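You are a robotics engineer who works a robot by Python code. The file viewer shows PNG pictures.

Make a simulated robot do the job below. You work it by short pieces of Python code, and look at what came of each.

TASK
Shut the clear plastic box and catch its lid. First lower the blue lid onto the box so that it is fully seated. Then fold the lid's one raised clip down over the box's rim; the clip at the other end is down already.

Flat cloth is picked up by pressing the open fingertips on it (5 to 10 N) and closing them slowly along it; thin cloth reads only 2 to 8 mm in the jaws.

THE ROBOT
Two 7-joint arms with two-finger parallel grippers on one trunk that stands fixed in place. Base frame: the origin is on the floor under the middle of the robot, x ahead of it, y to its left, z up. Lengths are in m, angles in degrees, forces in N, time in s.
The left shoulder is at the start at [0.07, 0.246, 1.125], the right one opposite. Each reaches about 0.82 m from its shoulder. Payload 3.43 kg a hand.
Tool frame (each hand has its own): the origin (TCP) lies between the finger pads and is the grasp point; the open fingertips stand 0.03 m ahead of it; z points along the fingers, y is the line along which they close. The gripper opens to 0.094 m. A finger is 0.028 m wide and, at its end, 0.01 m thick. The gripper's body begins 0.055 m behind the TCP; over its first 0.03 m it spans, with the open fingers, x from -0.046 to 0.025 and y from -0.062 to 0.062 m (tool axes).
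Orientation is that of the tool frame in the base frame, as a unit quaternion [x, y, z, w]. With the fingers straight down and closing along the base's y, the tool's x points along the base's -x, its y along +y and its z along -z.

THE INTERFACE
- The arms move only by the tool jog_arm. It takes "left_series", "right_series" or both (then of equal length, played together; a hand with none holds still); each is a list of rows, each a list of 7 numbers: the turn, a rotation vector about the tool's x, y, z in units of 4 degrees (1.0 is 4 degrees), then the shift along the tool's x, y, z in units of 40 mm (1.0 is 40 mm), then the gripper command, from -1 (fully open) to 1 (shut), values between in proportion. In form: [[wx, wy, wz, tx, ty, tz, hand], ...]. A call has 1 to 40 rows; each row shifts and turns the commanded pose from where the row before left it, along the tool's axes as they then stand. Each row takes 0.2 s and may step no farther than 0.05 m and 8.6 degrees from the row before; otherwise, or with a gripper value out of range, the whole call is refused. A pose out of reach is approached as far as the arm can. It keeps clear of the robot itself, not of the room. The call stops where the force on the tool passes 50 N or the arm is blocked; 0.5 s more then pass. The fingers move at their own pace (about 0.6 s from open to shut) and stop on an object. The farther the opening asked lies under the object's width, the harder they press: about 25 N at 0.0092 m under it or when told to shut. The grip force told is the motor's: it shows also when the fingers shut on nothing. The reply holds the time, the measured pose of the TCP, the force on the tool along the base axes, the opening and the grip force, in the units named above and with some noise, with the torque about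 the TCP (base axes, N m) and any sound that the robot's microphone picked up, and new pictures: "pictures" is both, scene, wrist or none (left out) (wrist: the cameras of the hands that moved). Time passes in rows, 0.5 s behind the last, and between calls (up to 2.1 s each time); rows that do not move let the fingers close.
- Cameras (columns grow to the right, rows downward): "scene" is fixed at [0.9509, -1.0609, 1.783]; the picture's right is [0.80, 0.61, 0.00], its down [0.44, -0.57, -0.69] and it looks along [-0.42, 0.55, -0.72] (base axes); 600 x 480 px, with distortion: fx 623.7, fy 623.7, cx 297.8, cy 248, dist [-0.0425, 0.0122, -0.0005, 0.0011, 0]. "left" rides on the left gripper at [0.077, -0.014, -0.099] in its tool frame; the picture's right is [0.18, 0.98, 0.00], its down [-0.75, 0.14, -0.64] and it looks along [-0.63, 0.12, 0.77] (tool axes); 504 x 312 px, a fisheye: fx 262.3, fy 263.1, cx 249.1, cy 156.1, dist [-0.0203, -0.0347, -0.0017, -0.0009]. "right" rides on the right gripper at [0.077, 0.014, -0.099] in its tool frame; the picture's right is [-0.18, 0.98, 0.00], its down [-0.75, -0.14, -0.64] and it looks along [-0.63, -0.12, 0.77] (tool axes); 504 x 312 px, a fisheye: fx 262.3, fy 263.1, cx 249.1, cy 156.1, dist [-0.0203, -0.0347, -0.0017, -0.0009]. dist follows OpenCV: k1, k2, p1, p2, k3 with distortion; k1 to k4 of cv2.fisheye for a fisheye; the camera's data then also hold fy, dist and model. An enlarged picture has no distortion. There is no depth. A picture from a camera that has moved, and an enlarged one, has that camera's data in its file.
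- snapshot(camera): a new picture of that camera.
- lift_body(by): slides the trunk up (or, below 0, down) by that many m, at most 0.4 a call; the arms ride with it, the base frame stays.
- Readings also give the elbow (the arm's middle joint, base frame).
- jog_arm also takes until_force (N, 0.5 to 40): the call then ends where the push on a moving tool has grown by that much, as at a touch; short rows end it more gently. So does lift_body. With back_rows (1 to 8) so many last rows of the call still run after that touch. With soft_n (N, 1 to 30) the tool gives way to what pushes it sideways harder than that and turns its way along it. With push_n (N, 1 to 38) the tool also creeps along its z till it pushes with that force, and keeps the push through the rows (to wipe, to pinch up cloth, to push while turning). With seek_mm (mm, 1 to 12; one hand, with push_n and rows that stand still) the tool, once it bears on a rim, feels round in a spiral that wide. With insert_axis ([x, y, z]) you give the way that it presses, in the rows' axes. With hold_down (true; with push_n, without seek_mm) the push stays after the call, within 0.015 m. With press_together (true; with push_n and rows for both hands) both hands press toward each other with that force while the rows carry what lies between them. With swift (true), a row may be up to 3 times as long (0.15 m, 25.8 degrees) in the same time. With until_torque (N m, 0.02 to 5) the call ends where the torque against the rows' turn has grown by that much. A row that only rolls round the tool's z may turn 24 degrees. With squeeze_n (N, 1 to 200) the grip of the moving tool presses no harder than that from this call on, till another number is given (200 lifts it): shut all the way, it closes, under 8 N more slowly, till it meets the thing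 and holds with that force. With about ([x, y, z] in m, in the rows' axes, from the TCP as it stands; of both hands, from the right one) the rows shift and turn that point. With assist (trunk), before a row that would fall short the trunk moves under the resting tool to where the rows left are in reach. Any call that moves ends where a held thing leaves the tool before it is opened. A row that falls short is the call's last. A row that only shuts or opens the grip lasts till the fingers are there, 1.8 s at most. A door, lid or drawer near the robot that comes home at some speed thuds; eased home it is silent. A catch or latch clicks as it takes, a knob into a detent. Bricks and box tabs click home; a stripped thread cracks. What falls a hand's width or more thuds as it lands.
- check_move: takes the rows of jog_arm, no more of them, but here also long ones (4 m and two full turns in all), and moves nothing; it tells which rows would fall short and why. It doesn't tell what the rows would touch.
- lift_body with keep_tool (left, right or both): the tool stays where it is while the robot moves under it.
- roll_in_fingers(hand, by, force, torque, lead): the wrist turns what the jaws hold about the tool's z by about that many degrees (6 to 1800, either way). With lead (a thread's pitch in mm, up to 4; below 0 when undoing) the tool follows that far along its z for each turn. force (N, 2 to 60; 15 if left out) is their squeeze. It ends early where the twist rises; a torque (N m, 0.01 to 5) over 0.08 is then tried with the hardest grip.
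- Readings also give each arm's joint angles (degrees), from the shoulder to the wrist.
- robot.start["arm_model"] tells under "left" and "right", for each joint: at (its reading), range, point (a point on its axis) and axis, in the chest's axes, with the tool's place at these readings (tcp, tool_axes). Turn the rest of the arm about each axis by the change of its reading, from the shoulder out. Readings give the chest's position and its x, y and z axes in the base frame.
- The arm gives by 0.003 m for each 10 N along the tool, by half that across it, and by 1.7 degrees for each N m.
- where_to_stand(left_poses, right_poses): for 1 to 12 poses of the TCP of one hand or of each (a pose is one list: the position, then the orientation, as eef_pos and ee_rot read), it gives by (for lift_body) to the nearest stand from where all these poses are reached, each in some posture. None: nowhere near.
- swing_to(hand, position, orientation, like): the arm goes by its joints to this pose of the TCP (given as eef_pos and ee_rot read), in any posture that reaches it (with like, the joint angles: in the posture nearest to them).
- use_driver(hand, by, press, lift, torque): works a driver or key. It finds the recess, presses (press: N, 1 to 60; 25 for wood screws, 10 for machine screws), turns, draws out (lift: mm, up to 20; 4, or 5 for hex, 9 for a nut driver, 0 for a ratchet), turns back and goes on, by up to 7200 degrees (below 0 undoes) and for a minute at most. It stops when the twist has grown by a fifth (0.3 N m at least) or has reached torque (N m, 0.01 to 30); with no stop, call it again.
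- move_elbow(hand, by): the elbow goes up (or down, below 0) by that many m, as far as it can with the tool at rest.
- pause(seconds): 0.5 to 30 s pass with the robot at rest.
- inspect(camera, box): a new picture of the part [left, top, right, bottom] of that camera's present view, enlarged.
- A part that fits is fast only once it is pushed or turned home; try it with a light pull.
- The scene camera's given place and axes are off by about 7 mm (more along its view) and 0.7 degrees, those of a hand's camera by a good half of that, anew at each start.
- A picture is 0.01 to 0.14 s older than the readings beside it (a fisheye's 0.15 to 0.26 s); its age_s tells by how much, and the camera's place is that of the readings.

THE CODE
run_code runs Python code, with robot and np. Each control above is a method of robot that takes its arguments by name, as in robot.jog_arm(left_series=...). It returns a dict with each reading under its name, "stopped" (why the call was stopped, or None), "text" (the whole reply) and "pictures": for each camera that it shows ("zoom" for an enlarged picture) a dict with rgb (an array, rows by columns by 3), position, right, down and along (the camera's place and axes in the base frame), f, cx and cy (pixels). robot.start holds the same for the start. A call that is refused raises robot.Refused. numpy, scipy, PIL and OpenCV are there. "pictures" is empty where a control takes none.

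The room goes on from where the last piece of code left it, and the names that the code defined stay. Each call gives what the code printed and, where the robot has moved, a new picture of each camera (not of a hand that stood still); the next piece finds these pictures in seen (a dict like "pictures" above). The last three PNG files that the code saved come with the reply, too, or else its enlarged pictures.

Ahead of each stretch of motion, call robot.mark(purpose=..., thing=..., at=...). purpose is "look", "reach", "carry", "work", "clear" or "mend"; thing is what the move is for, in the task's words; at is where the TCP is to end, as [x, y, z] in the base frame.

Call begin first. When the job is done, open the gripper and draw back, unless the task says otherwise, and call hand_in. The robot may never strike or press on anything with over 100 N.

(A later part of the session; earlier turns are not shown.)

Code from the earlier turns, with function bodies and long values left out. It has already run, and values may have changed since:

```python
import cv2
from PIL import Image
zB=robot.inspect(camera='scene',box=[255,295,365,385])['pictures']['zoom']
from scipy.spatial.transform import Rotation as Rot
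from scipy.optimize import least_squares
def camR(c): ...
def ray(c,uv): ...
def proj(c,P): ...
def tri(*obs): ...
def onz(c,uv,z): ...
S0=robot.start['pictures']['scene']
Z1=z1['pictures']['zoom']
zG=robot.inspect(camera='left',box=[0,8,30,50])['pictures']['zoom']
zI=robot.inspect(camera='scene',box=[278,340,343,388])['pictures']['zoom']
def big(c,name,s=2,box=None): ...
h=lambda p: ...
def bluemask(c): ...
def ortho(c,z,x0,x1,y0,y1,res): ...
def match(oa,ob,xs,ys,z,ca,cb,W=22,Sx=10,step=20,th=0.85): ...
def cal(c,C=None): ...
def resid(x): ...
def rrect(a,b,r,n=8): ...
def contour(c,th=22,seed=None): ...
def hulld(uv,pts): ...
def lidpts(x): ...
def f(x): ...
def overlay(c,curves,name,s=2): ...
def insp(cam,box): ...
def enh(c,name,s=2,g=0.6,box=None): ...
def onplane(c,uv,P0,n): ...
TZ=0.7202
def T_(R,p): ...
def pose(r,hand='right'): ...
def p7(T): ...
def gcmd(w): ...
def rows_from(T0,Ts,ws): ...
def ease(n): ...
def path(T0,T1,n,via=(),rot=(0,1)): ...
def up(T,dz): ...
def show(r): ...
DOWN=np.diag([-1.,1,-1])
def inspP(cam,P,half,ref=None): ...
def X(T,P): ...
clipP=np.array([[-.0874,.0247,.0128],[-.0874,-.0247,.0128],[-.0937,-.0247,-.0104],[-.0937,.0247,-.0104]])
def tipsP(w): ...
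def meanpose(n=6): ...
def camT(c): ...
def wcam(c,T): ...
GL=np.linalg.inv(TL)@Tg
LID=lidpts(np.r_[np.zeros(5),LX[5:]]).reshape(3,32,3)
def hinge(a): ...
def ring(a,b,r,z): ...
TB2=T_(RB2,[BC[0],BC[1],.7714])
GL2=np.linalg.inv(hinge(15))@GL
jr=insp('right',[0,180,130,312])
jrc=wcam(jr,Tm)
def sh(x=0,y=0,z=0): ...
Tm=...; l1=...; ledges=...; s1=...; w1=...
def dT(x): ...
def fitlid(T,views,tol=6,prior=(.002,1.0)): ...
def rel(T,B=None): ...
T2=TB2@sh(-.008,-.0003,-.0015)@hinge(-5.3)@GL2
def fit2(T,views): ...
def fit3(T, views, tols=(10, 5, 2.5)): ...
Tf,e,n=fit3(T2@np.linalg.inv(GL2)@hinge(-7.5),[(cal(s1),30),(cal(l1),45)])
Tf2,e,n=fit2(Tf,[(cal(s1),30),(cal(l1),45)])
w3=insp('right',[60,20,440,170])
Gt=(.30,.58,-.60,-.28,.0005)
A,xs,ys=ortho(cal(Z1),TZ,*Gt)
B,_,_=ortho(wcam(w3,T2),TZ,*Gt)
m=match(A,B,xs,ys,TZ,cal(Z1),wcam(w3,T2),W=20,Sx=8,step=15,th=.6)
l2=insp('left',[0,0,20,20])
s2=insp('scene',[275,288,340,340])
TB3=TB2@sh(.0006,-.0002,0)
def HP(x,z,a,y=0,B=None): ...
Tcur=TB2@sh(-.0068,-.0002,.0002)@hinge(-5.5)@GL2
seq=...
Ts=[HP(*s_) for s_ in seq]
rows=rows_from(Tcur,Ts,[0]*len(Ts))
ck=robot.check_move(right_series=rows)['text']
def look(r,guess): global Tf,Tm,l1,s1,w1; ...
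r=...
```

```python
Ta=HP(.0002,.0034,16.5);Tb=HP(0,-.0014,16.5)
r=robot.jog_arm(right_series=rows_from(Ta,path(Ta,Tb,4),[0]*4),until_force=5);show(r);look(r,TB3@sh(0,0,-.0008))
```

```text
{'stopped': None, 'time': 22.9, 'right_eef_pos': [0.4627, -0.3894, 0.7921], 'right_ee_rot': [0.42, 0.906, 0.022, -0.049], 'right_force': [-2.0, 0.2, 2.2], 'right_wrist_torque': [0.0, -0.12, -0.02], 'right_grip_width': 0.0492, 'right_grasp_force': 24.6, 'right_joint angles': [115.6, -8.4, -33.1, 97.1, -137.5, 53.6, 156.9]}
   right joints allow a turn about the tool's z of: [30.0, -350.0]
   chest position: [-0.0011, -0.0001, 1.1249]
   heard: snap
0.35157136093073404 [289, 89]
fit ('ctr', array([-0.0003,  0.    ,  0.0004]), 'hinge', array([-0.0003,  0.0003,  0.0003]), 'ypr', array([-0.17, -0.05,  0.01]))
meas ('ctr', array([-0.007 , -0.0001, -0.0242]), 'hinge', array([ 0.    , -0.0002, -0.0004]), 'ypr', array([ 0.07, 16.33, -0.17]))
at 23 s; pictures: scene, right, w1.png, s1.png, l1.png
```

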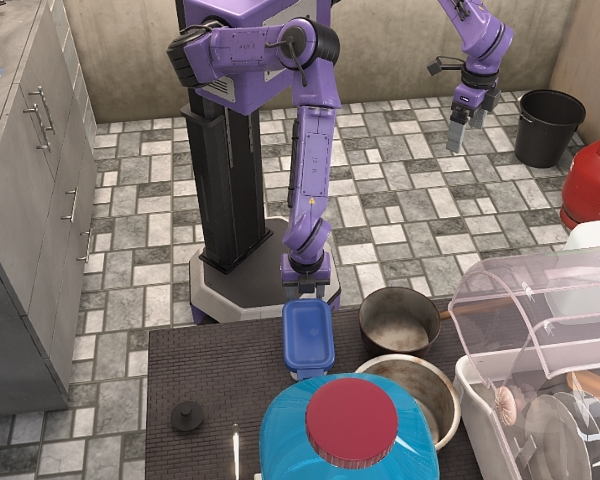

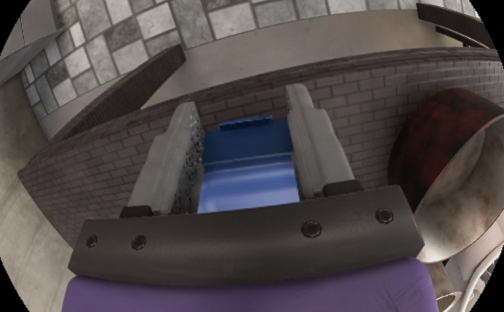

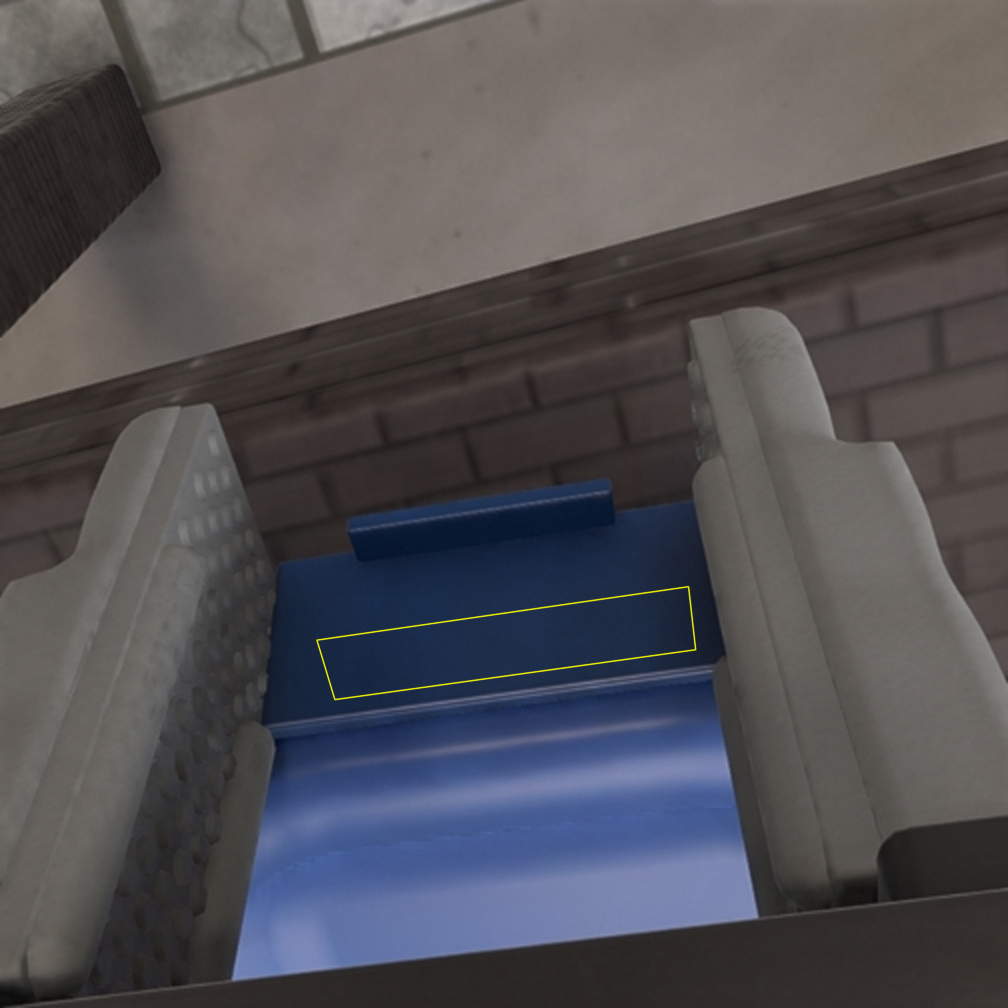

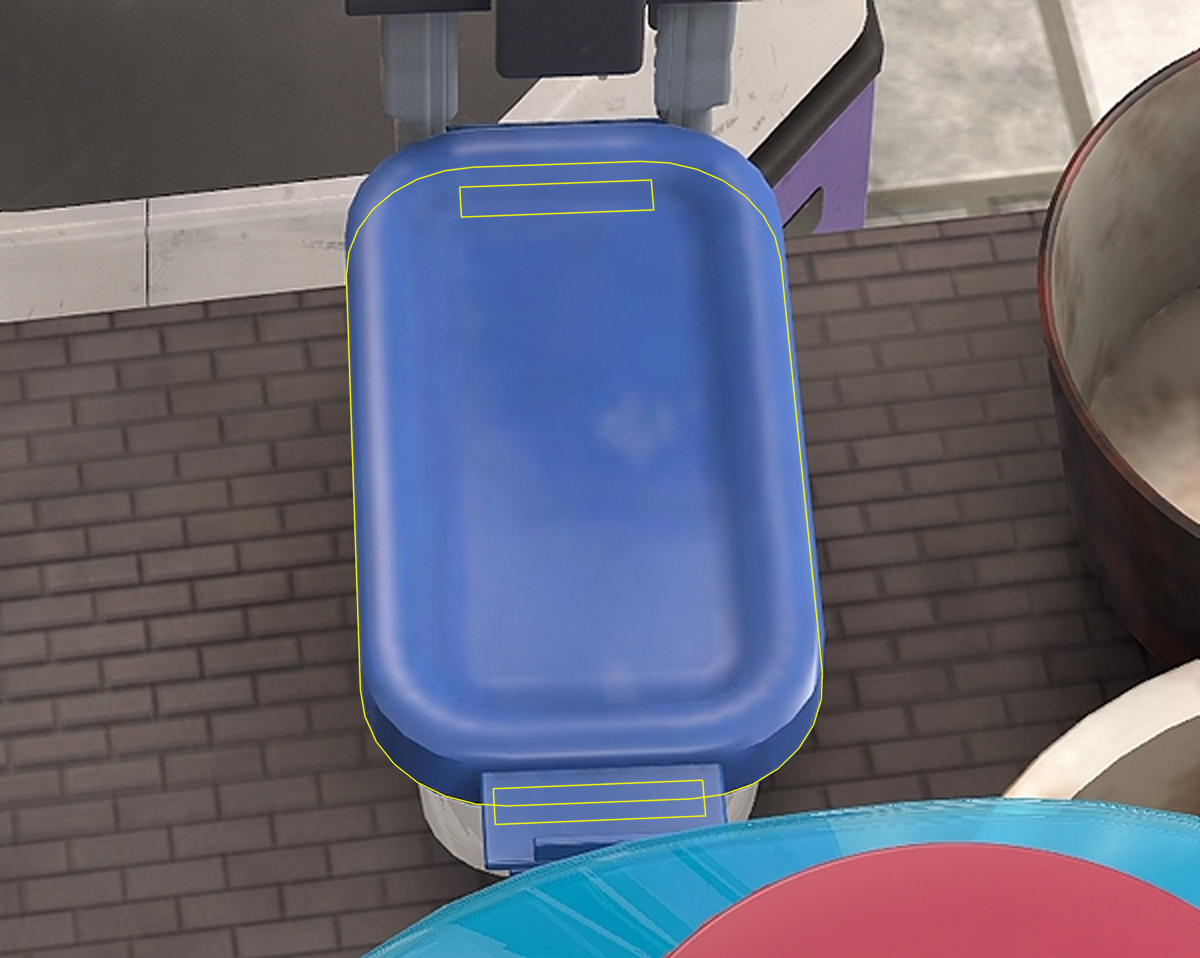

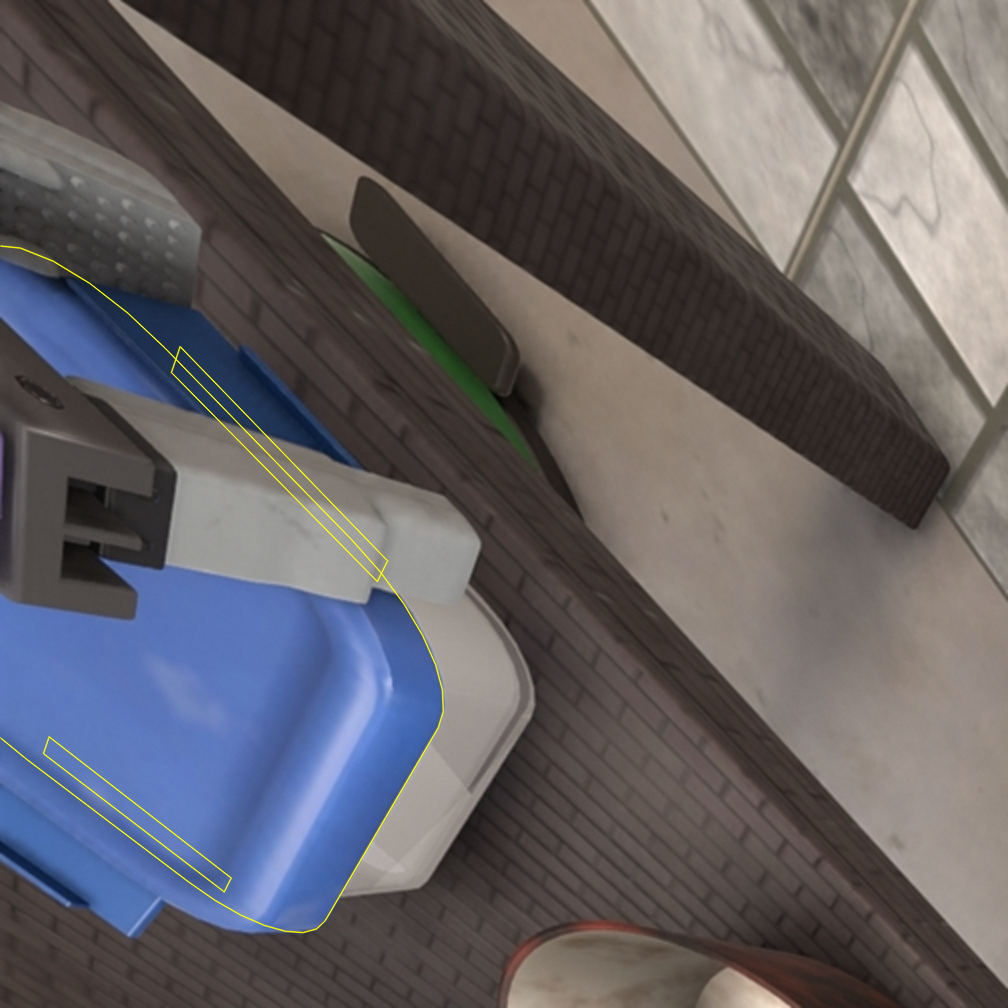

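```python
def lcam(c):
    # left camera: start pose, turned a little to line the still background up with the start picture
    g=cal(zG);d=dict(c)
    for k in('position','right','down','along'): d[k]=g[k]
    return d
def warp(src,dst):
    H,W=dst['rgb'].shape[:2];u,v=np.meshgrid(np.arange(W),np.arange(H))
    return cv2.remap(src['rgb'],((u-dst['cx'])/dst['f']*src['f']+src['cx']).astype(np.float32),((v-dst['cy'])/dst['f']*src['f']+src['cy']).astype(np.float32),cv2.INTER_LINEAR)
def shift(a,b,box):
    g=lambda im:im[box[1]:box[3],box[0]:box[2]].mean(2).astype(np.float32)
    M=np.eye(2,3,dtype=np.float32);cv2.findTransformECC(g(a),g(b),M,cv2.MOTION_TRANSLATION);return M[:,2]
Lw=warp(zG,l1);print('bg',shift(Lw,l1['rgb'],[280,300,480,500]),'box',shift(Lw,l1['rgb'],[228,310,280,400]),shift(Lw,l1['rgb'],[185,410,240,455]))
Sw=warp(zB,s1);print('scene bg',shift(Sw,s1['rgb'],[430,200,520,380]),'box',shift(Sw,s1['rgb'],[200,402,238,435]))
Tf,e,n=fit3(TB3,[(cal(s1),30),(lcam(l1),45)]);print(e,n);print('fit',rel(Tf,TB3))
s2=insp('scene',[278,340,343,388]);Image.fromarray(np.vstack([zI['rgb'][150:],s2['rgb'][150:]])).resize((1200,1316),Image.BICUBIC).save('cmp.png')
```

```text
bg [0.3696 0.0267] box [0.3398 0.2078] [0.2396 0.0082]
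scene bg [ 0.0584 -0.0782] box [-0.3419  0.1312]
0.2745530821573645 [289, 88]
fit ('ctr', array([-0.0005,  0.0001,  0.0001]), 'hinge', array([-0.0005,  0.0003,  0.0001]), 'ypr', array([-0.16, -0.  ,  0.  ]))
at 23 s; pictures: cmp.png
```

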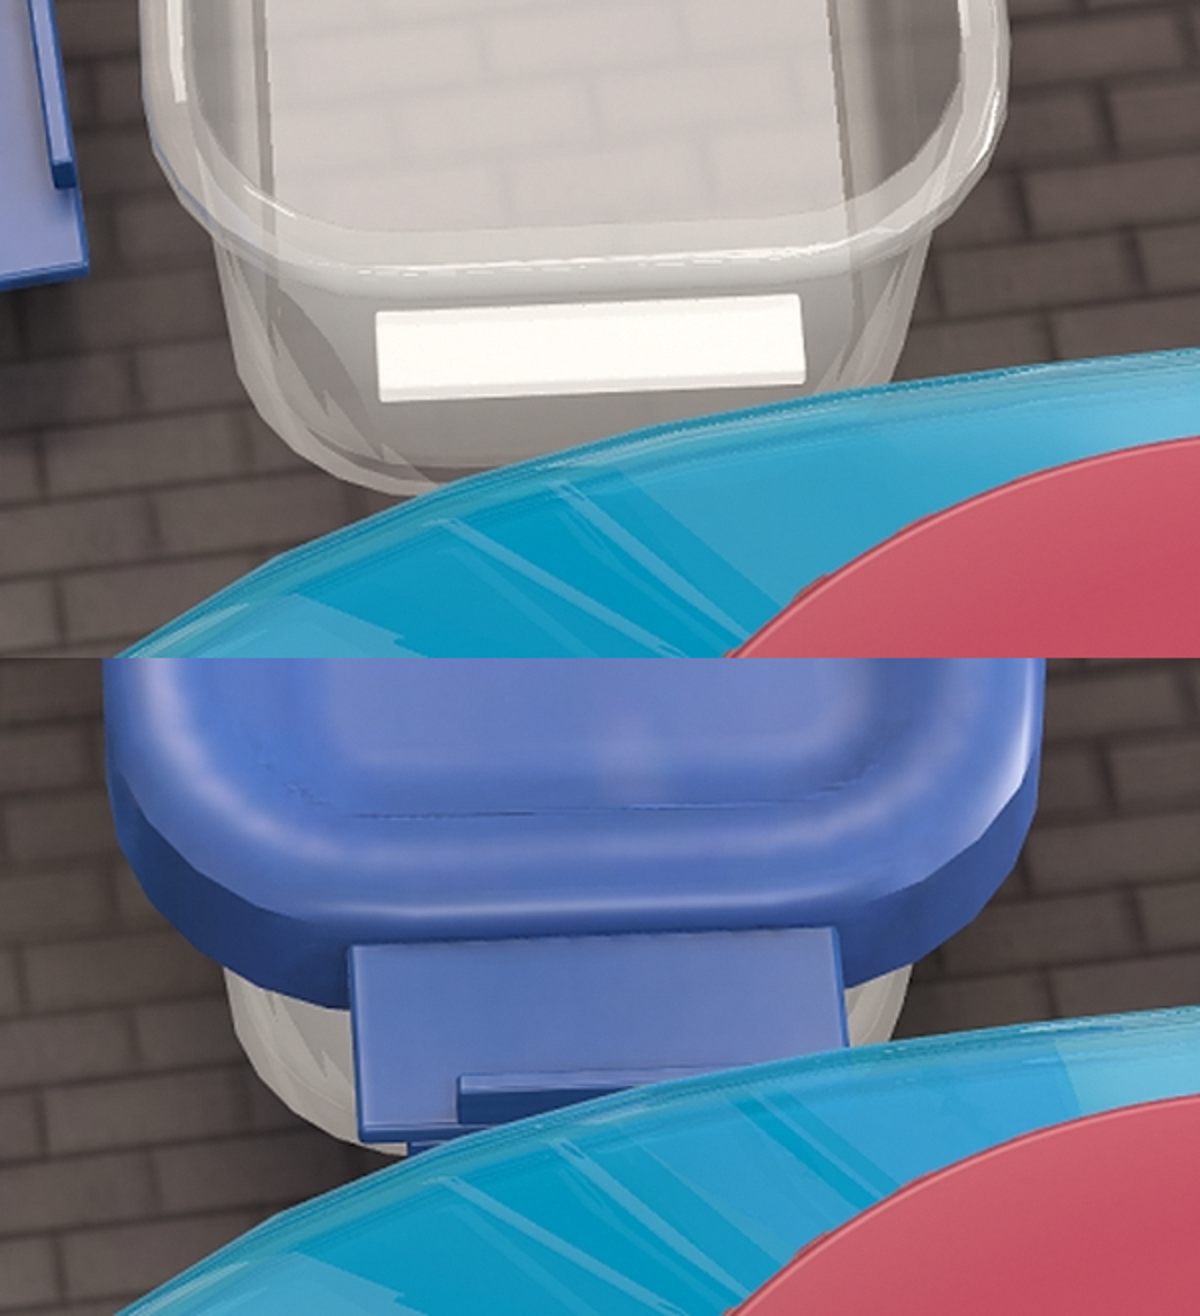

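```python
Tb=HP(0,0,16.4,B=TB2)
Ts=[HP(0,.0002*k/4,a,B=TB2) for k,a in enumerate([15,12,9,7],1)]
rows=rows_from(Tb,Ts,[0]*4);ck=robot.check_move(right_series=rows+rows_from(Ts[-1],[HP(0,0,-1,B=TB2)],[0]))['text'];print(ck)
def look(r,guess):
    global w1,s1,l1,Tm,Tf
    Tm=pose(r)
    w1=insp('right',[160,50,340,200]);s1=insp('scene',[255,285,365,390]);l1=insp('left',[0,0,40,40])
    Tf,e,n=fit3(guess,[(cal(s1),30),(lcam(l1),45)]);print(e,n);print('fit',rel(Tf,TB2));print('meas',rel(Tm@np.linalg.inv(GL2),TB2))
    overlay(wcam(w1,Tm),[X(Tm@np.linalg.inv(GL),clipP)],'w1.png');overlay(cal(s1),[X(TB2,LID[0])],'s1.png');overlay(lcam(l1),[X(TB2,LID[0])],'l1.png')
if 'every row' in ck:
    r=robot.jog_arm(right_series=rows);show(r);look(r,TB2)
```

```text
every row is in reach
{'stopped': None, 'time': 24.3, 'right_eef_pos': [0.4621, -0.3873, 0.7893], 'right_ee_rot': [0.421, 0.907, -0.011, 0.024], 'right_force': [0.0, -0.4, 2.9], 'right_wrist_torque': [0.04, -0.08, 0.04], 'right_grip_width': 0.0492, 'right_grasp_force': 24.3, 'right_joint angles': [118.1, -12.1, -31.1, 104.0, -126.4, 39.8, 155.7]}
   right joints allow a turn about the tool's z of: [20.0, -360.0]
   chest position: [-0.0007, -0.0, 1.1249]
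0.34235808696453773 [289, 82]
fit ('ctr', array([-0.    , -0.0005,  0.0005]), 'hinge', array([-0.    , -0.0001,  0.0004]), 'ypr', array([-0.23, -0.04,  0.01]))
meas ('ctr', array([-0.0024,  0.0006, -0.0119]), 'hinge', array([-0.0002,  0.0005, -0.0012]), 'ypr', array([ 0.04,  7.15, -0.03]))
at 24 s; pictures: scene, right, w1.png, s1.png, l1.png
```

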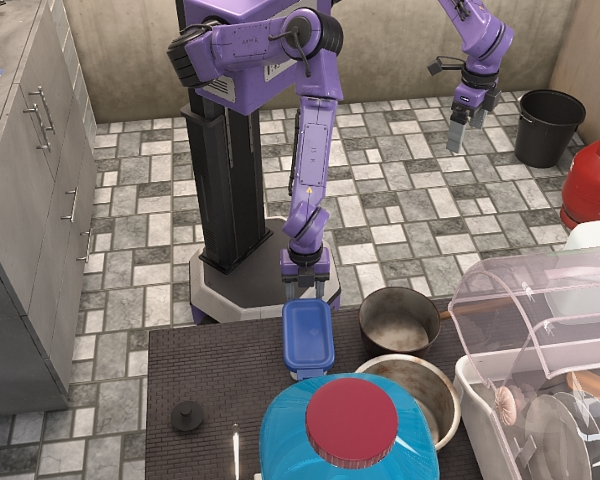

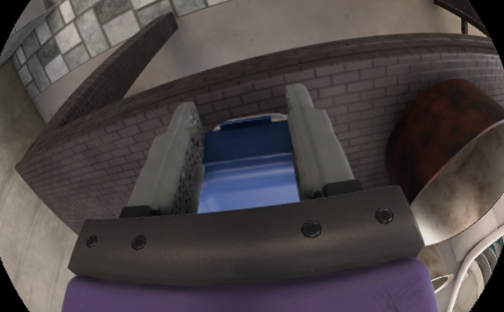

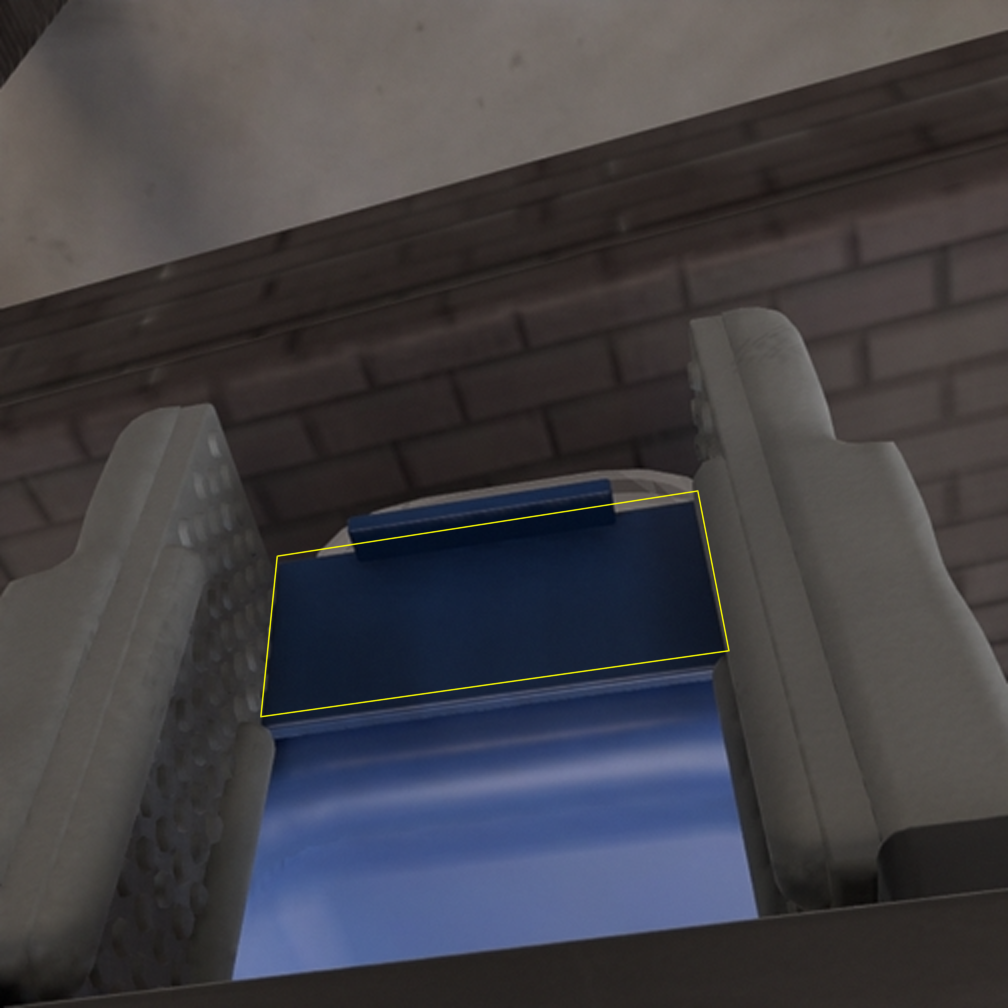

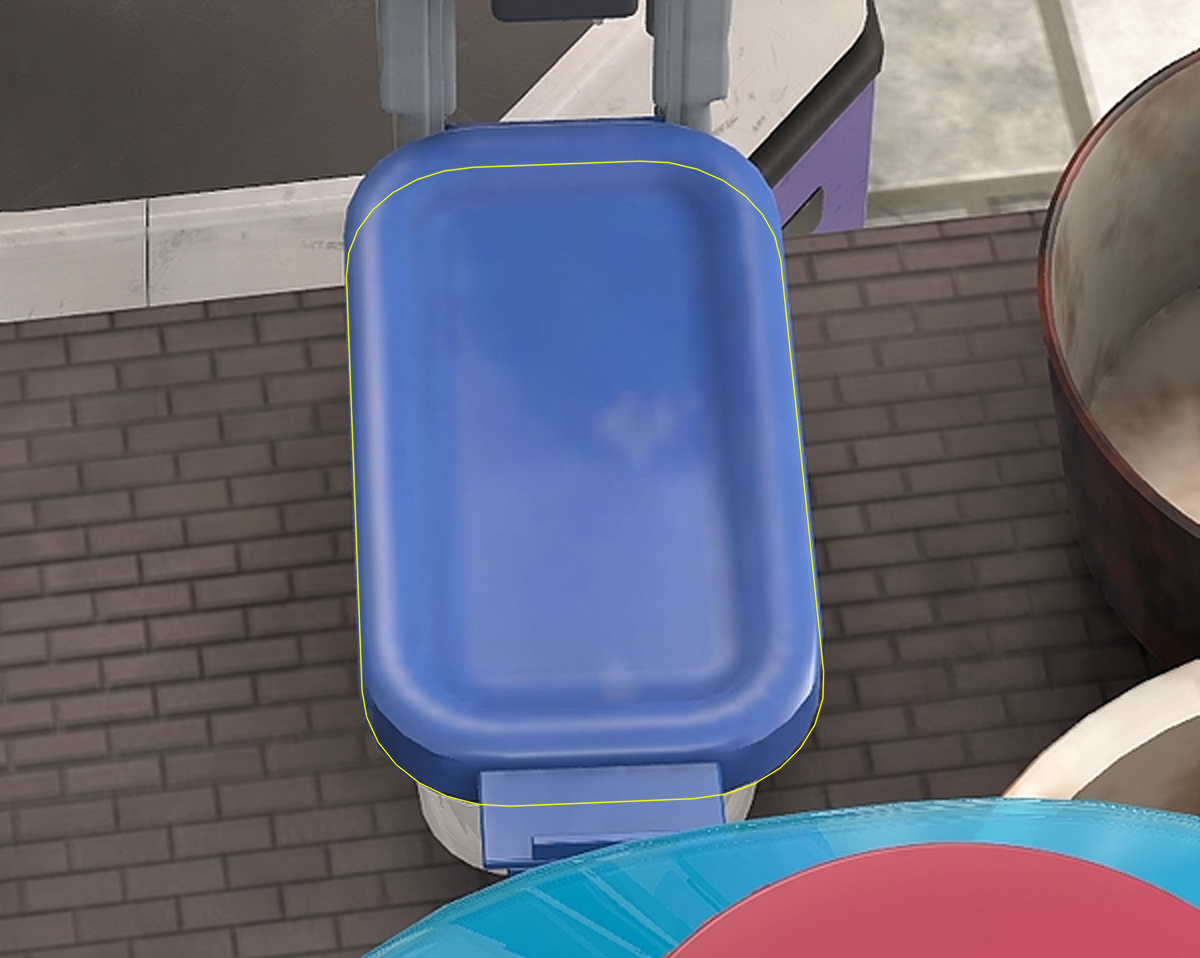

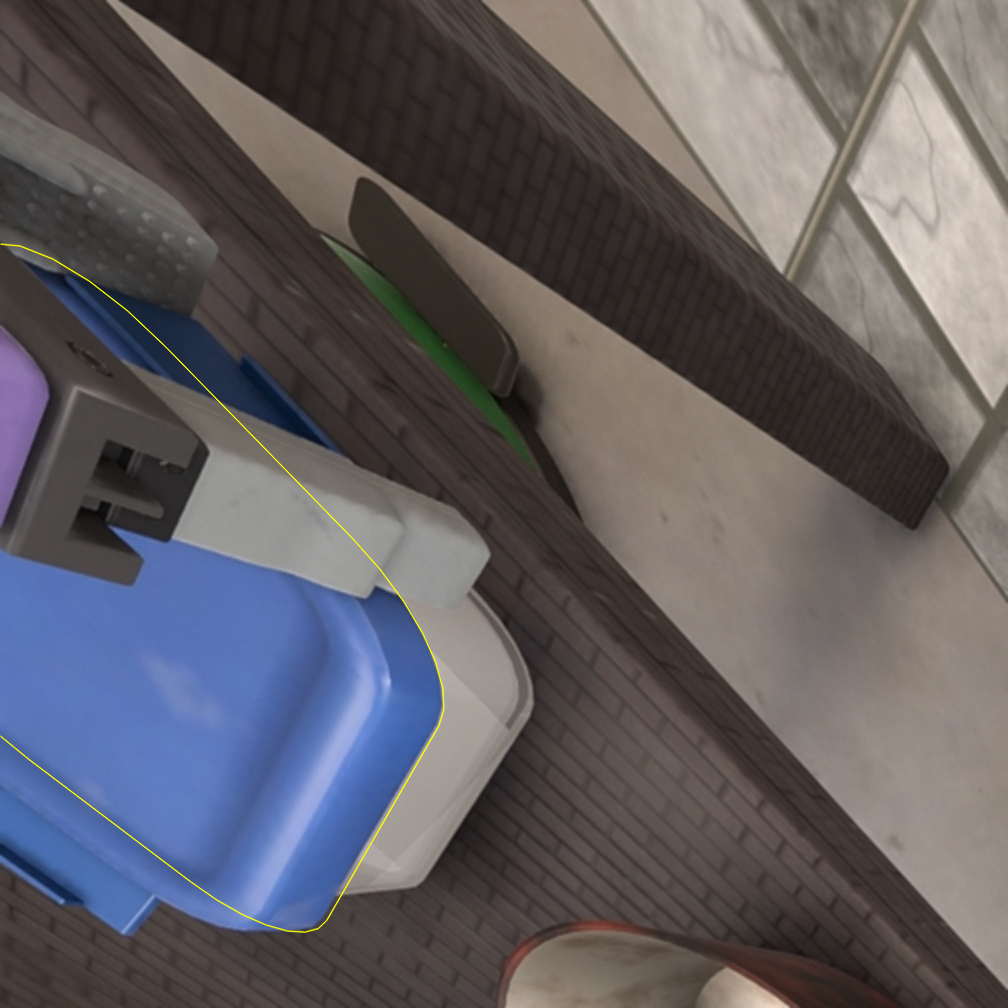

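```python
Tb=HP(0,0,7.1,B=TB2)
Ts=[HP(0,.0001*k,a,B=TB2) for k,a in enumerate([5.5,3,1,0],1)]
r=robot.jog_arm(right_series=rows_from(Tb,Ts,[0]*4));show(r);look(r,TB2)
```

```text
{'stopped': None, 'time': 25.6, 'right_eef_pos': [0.4609, -0.3868, 0.787], 'right_ee_rot': [0.42, 0.903, -0.039, 0.081], 'right_force': [-0.3, -0.6, 0.2], 'right_wrist_torque': [0.01, -0.02, -0.03], 'right_grip_width': 0.0492, 'right_grasp_force': 25.1, 'right_joint angles': [120.0, -13.6, -28.0, 108.5, -116.0, 28.1, 153.1]}
   right joints allow a turn about the tool's z of: [20.0, -360.0]
   chest position: [-0.0006, -0.0003, 1.1248]
   heard: click
0.28016131600600147 [289, 81]
fit ('ctr', array([ 0.    , -0.0006,  0.0006]), 'hinge', array([ 0.    , -0.0002,  0.0007]), 'ypr', array([-0.28,  0.06,  0.01]))
meas ('ctr', array([-0.0006, -0.0002, -0.0016]), 'hinge', array([-0.0006, -0.0001, -0.0018]), 'ypr', array([-0.06, -0.14, -0.14]))
at 26 s; pictures: scene, right, w1.png, s1.png, l1.png
```

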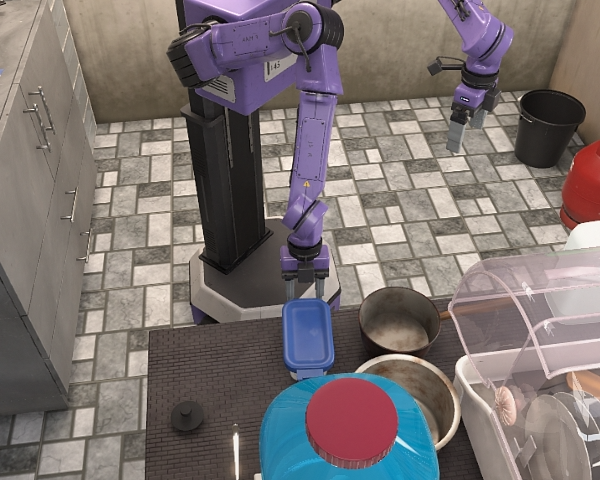

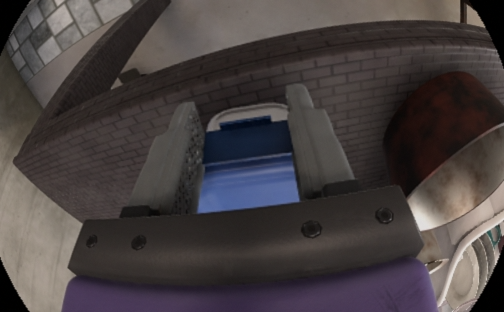

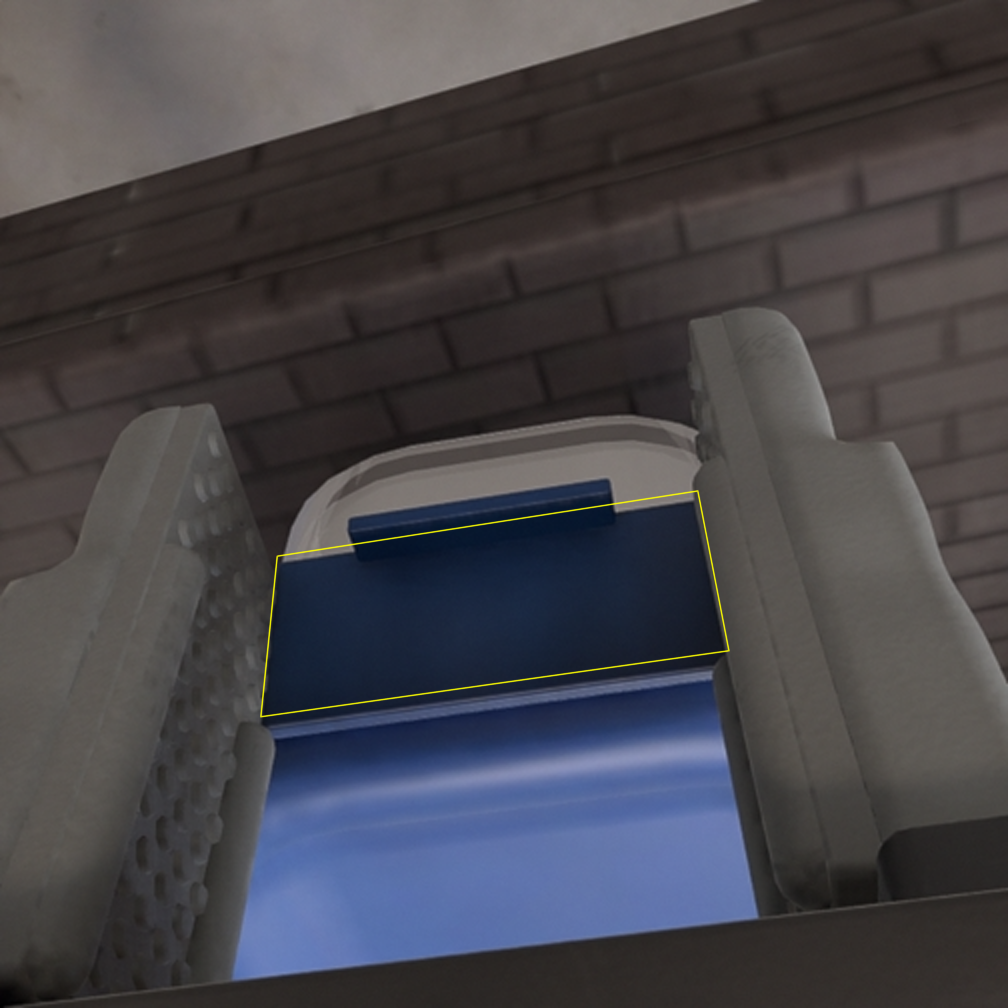

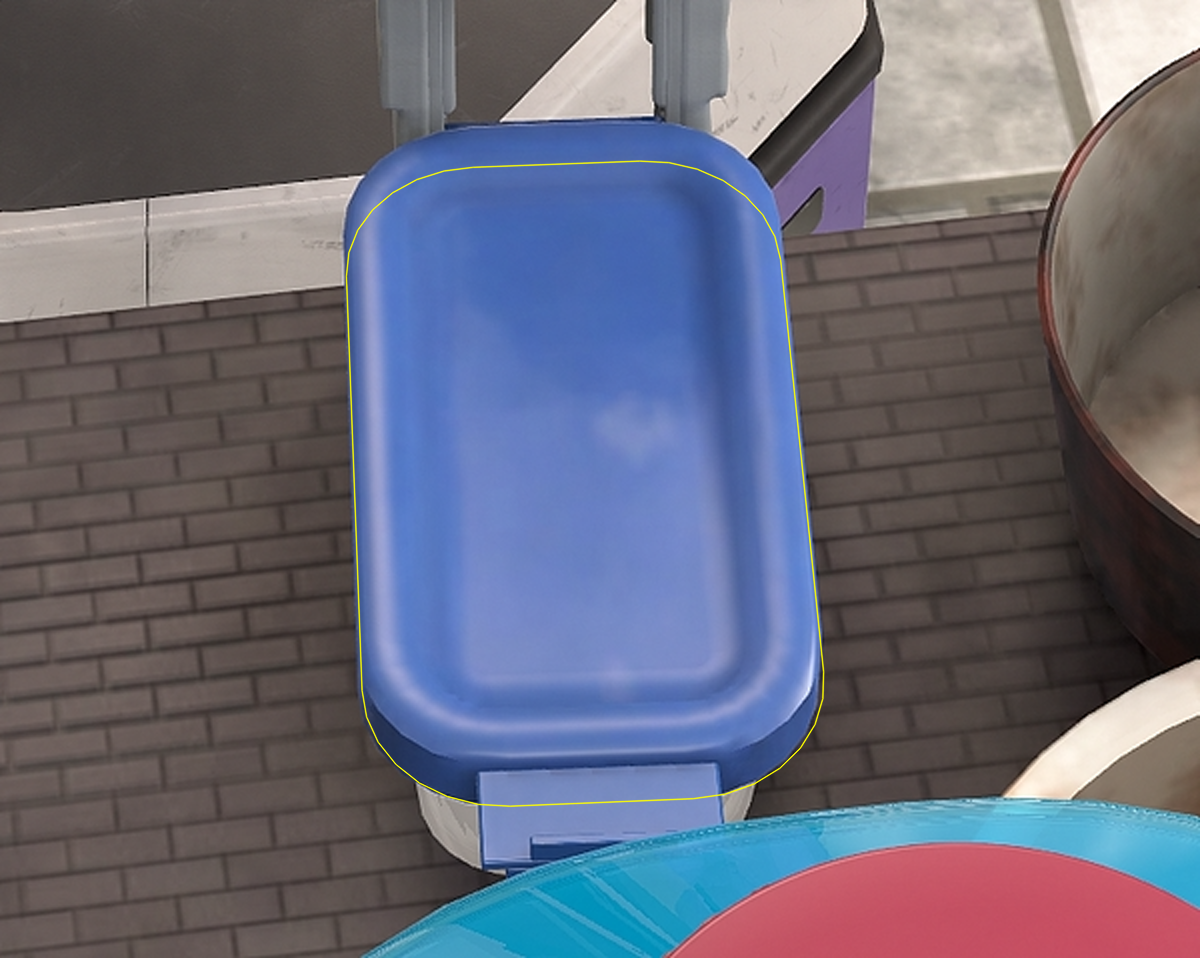

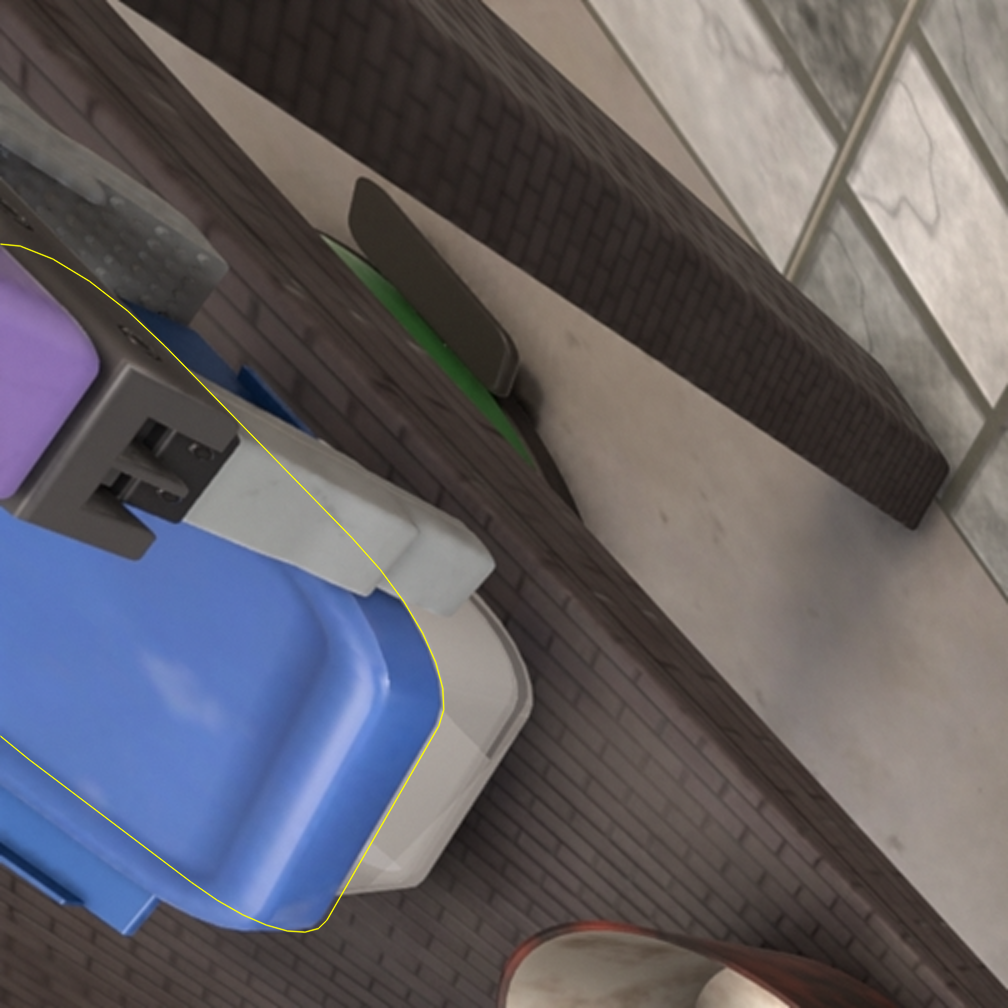

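```python
TBf=TB2@sh(0,-.0006,.0003)@T_(Rot.from_euler('Z',-.25,degrees=True).as_matrix(),[0,0,0])
def FP(xa,za,ln,w):
    # tool pose from the inner tip edge of the finger on the lid (xa,za), lean and opening
    R=Rot.from_euler('Y',ln,degrees=True).as_matrix()@Rot.from_euler('Z',90,degrees=True).as_matrix()@DOWN
    return TBf@T_(R,np.array([xa,0,za])-R@[0,w/2,.03])
Tc=pose(r);Tpre=FP(.0045,.0127+.014,-6,.09)
Ts=[Tc,Tc]+path(Tc,Tpre,20,via=[Tc[:3,3]-Tc[:3,2]*.075+Tc[:3,0]*.012,Tpre[:3,3]+[0,0,.03]],rot=(.06,1))
ws=[.058,.066,.072,.078,.084]+[.09]*(len(Ts)-5)
rows=rows_from(Tc,Ts,ws);print(np.abs(np.array(rows)).max(0),np.linalg.norm(np.array(rows)[:,:3],axis=1).max()*4)
for T,w in zip(Ts,ws):
    c=X(np.linalg.inv(TBf)@T,[[a*.0145,s*(w/2+t),.03] for a in(1,-1) for s in(1,-1) for t in(0,.011)]);print(c[:,0].max().round(4),c[:,2].min().round(4),end=' | ')
print();print(robot.check_move(right_series=rows+rows_from(Tpre,[FP(.0045,.008,-6,.09),FP(.0045,.008,13,.083)],[.09,.08]))['text'])
im=cv2.resize(jr['rgb'],None,fx=2,fy=2,interpolation=cv2.INTER_CUBIC).copy()
for uv,col in(((262,440),(255,255,0)),((300,380),(255,0,0)),((255,476),(0,255,0))):
    for z in np.arange(.8,1.25,.05):
        P=onz(cal(S0),uv,z);p=proj(jrc,P)[0]*2
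        if (P-jrc['position'])@jrc['along']>0 and abs(p).max()<3000:
            cv2.circle(im,(int(p[0]),int(p[1])),3,col,-1);cv2.putText(im,'%.2f'%z,(int(p[0])+4,int(p[1])),0,.45,col,1)
Image.fromarray(im).save('jar.png')
for z in(.9,1.0,1.1,1.2):print(z,X(np.linalg.inv(TBf),onz(cal(S0),(335,373),z)))
```

```text
[0.0683 0.0663 1.7782 0.3045 0.2792 0.2167 0.9149] 7.122982006511881
-0.0806 -0.0169 | -0.0806 -0.0169 | -0.081 -0.0156 | -0.082 -0.0118 | -0.0829 -0.0056 | -0.0785 0.0021 | -0.0707 0.0109 | -0.0588 0.0194 | -0.0437 0.0264 | -0.0267 0.0319 | -0.0088 0.0361 | 0.0092 0.039 | 0.0267 0.0409 | 0.0432 0.0419 | 0.0584 0.042 | 0.0718 0.0413 | 0.0833 0.0398 | 0.0928 0.0375 | 0.0997 0.0342 | 0.1039 0.0304 | 0.105 0.0269 | 0.1049 0.0256 | 
every row is in reach
0.9 [0.168  0.0356 0.1283]
1.0 [0.2311 0.0259 0.2283]
1.1 [0.2942 0.0163 0.3283]
1.2 [0.3573 0.0066 0.4283]
at 26 s; pictures: scene, jar.png
```

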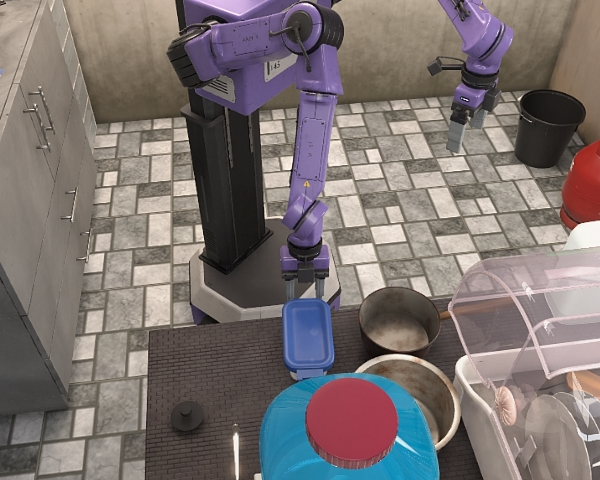

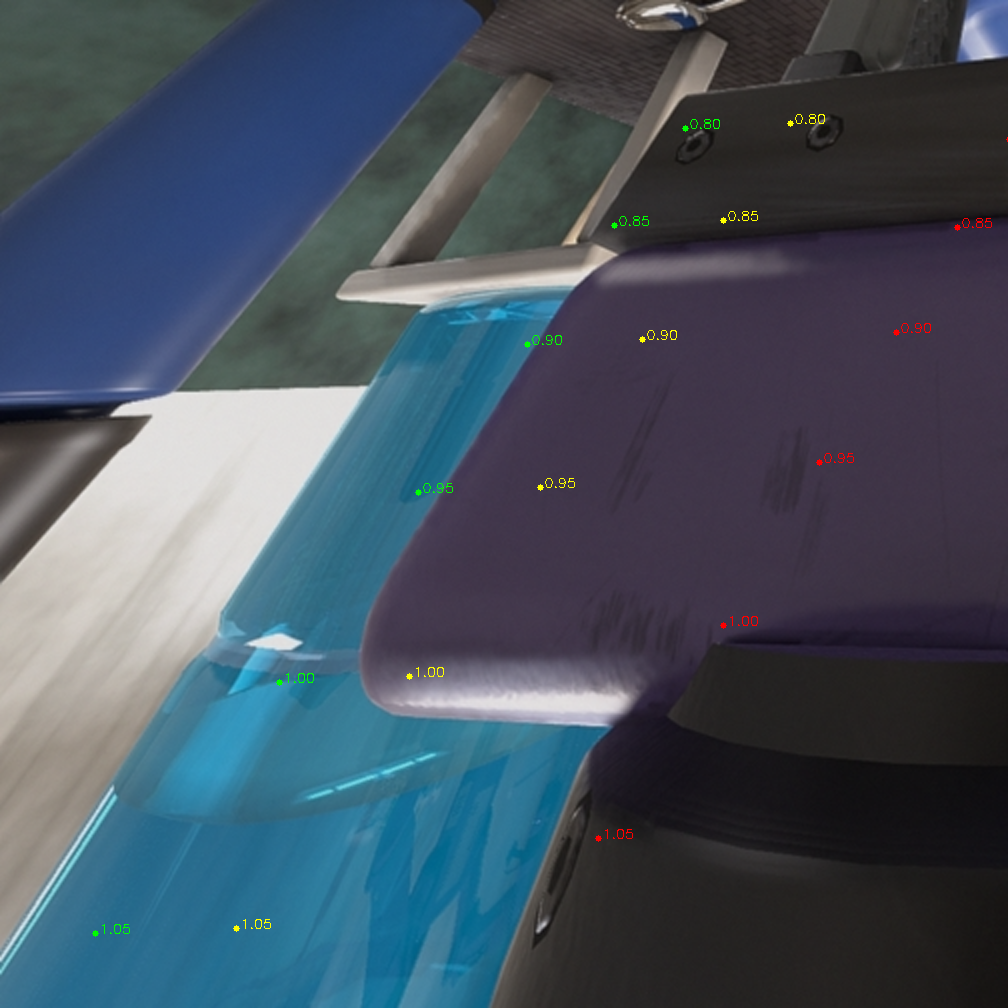

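```python
Ts=[Tc,Tc]+path(Tc,Tpre,20,via=[Tc[:3,3]-Tc[:3,2]*.08+Tc[:3,0]*.014,Tpre[:3,3]+[0,0,.03]],rot=(.12,1))
rows=rows_from(Tc,Ts,ws);print(np.linalg.norm(np.array(rows)[:,:3],axis=1).max()*4)
def clear(T,w):
    c=X(np.linalg.inv(TBf)@T,[[a*.0145,s*(w/2+t),z] for a in(1,-1) for s in(1,-1) for t in(0,.011) for z in(.03,.02,.01)])
    q=np.abs(c[:,:2])-[.0551,.0192];d=np.linalg.norm(np.maximum(q,0),axis=1)+np.minimum(q.max(1),0)-.0298
    return np.maximum(d,np.abs(c[:,2]-.0082)-.0082).min()
cl=np.array([clear(T,w) for T,w in zip(Ts,ws)]);print(cl)
ck=robot.check_move(right_series=rows)['text'];print(ck)
if 'every row' in ck and cl[2:].min()>.001:
    robot.mark(purpose='reach',thing="lid's raised clip",at=[float(v) for v in FP(.0045,.0127,-6,.09)[:3,3]])
    r=robot.jog_arm(right_series=rows);show(r);print(p7(Tpre))
    Tm=pose(r)
    w1=insp('right',[90,30,410,220]);s1=insp('scene',[255,285,365,390]);l1=insp('left',[0,0,40,40])
    overlay(wcam(w1,Tm),X(TBf,LID[:2]),'w1.png');overlay(cal(s1),[X(TBf,LID[0])],'s1.png');overlay(lcam(l1),[X(TBf,LID[0]),X(TBf@hinge(-15),clipP)],'l1.png')
```

```text
7.608639870592235
[0.0009 0.0017 0.0026 0.0052 0.0065 0.0084 0.0037 0.0099 0.0162 0.0183
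 0.0218 0.0246 0.0262 0.0269 0.0267 0.0257 0.0239 0.0214 0.018  0.014
 0.0105 0.0092]
every row is in reach
{'stopped': None, 'time': 31.2, 'right_eef_pos': [0.5549, -0.4996, 0.8319], 'right_ee_rot': [-0.339, 0.939, -0.047, 0.018], 'right_force': [0.0, 0.7, -0.6], 'right_wrist_torque': [-0.02, -0.01, -0.02], 'right_grip_width': 0.09, 'right_grasp_force': 0.1, 'right_joint angles': [107.7, 0.2, -44.4, 72.4, -141.9, 58.9, 70.7]}
   right joints allow a turn about the tool's z of: [110.0, -250.0]
   chest position: [-0.0006, -0.0003, 1.1248]
[0.5544038401503405, -0.4998339846614429, 0.8329394377080925, -0.33832240342311426, 0.9395737858338451, -0.04924097558811158, 0.01773072584510661]
at 31 s; pictures: scene, right, w1.png, s1.png, l1.png
```

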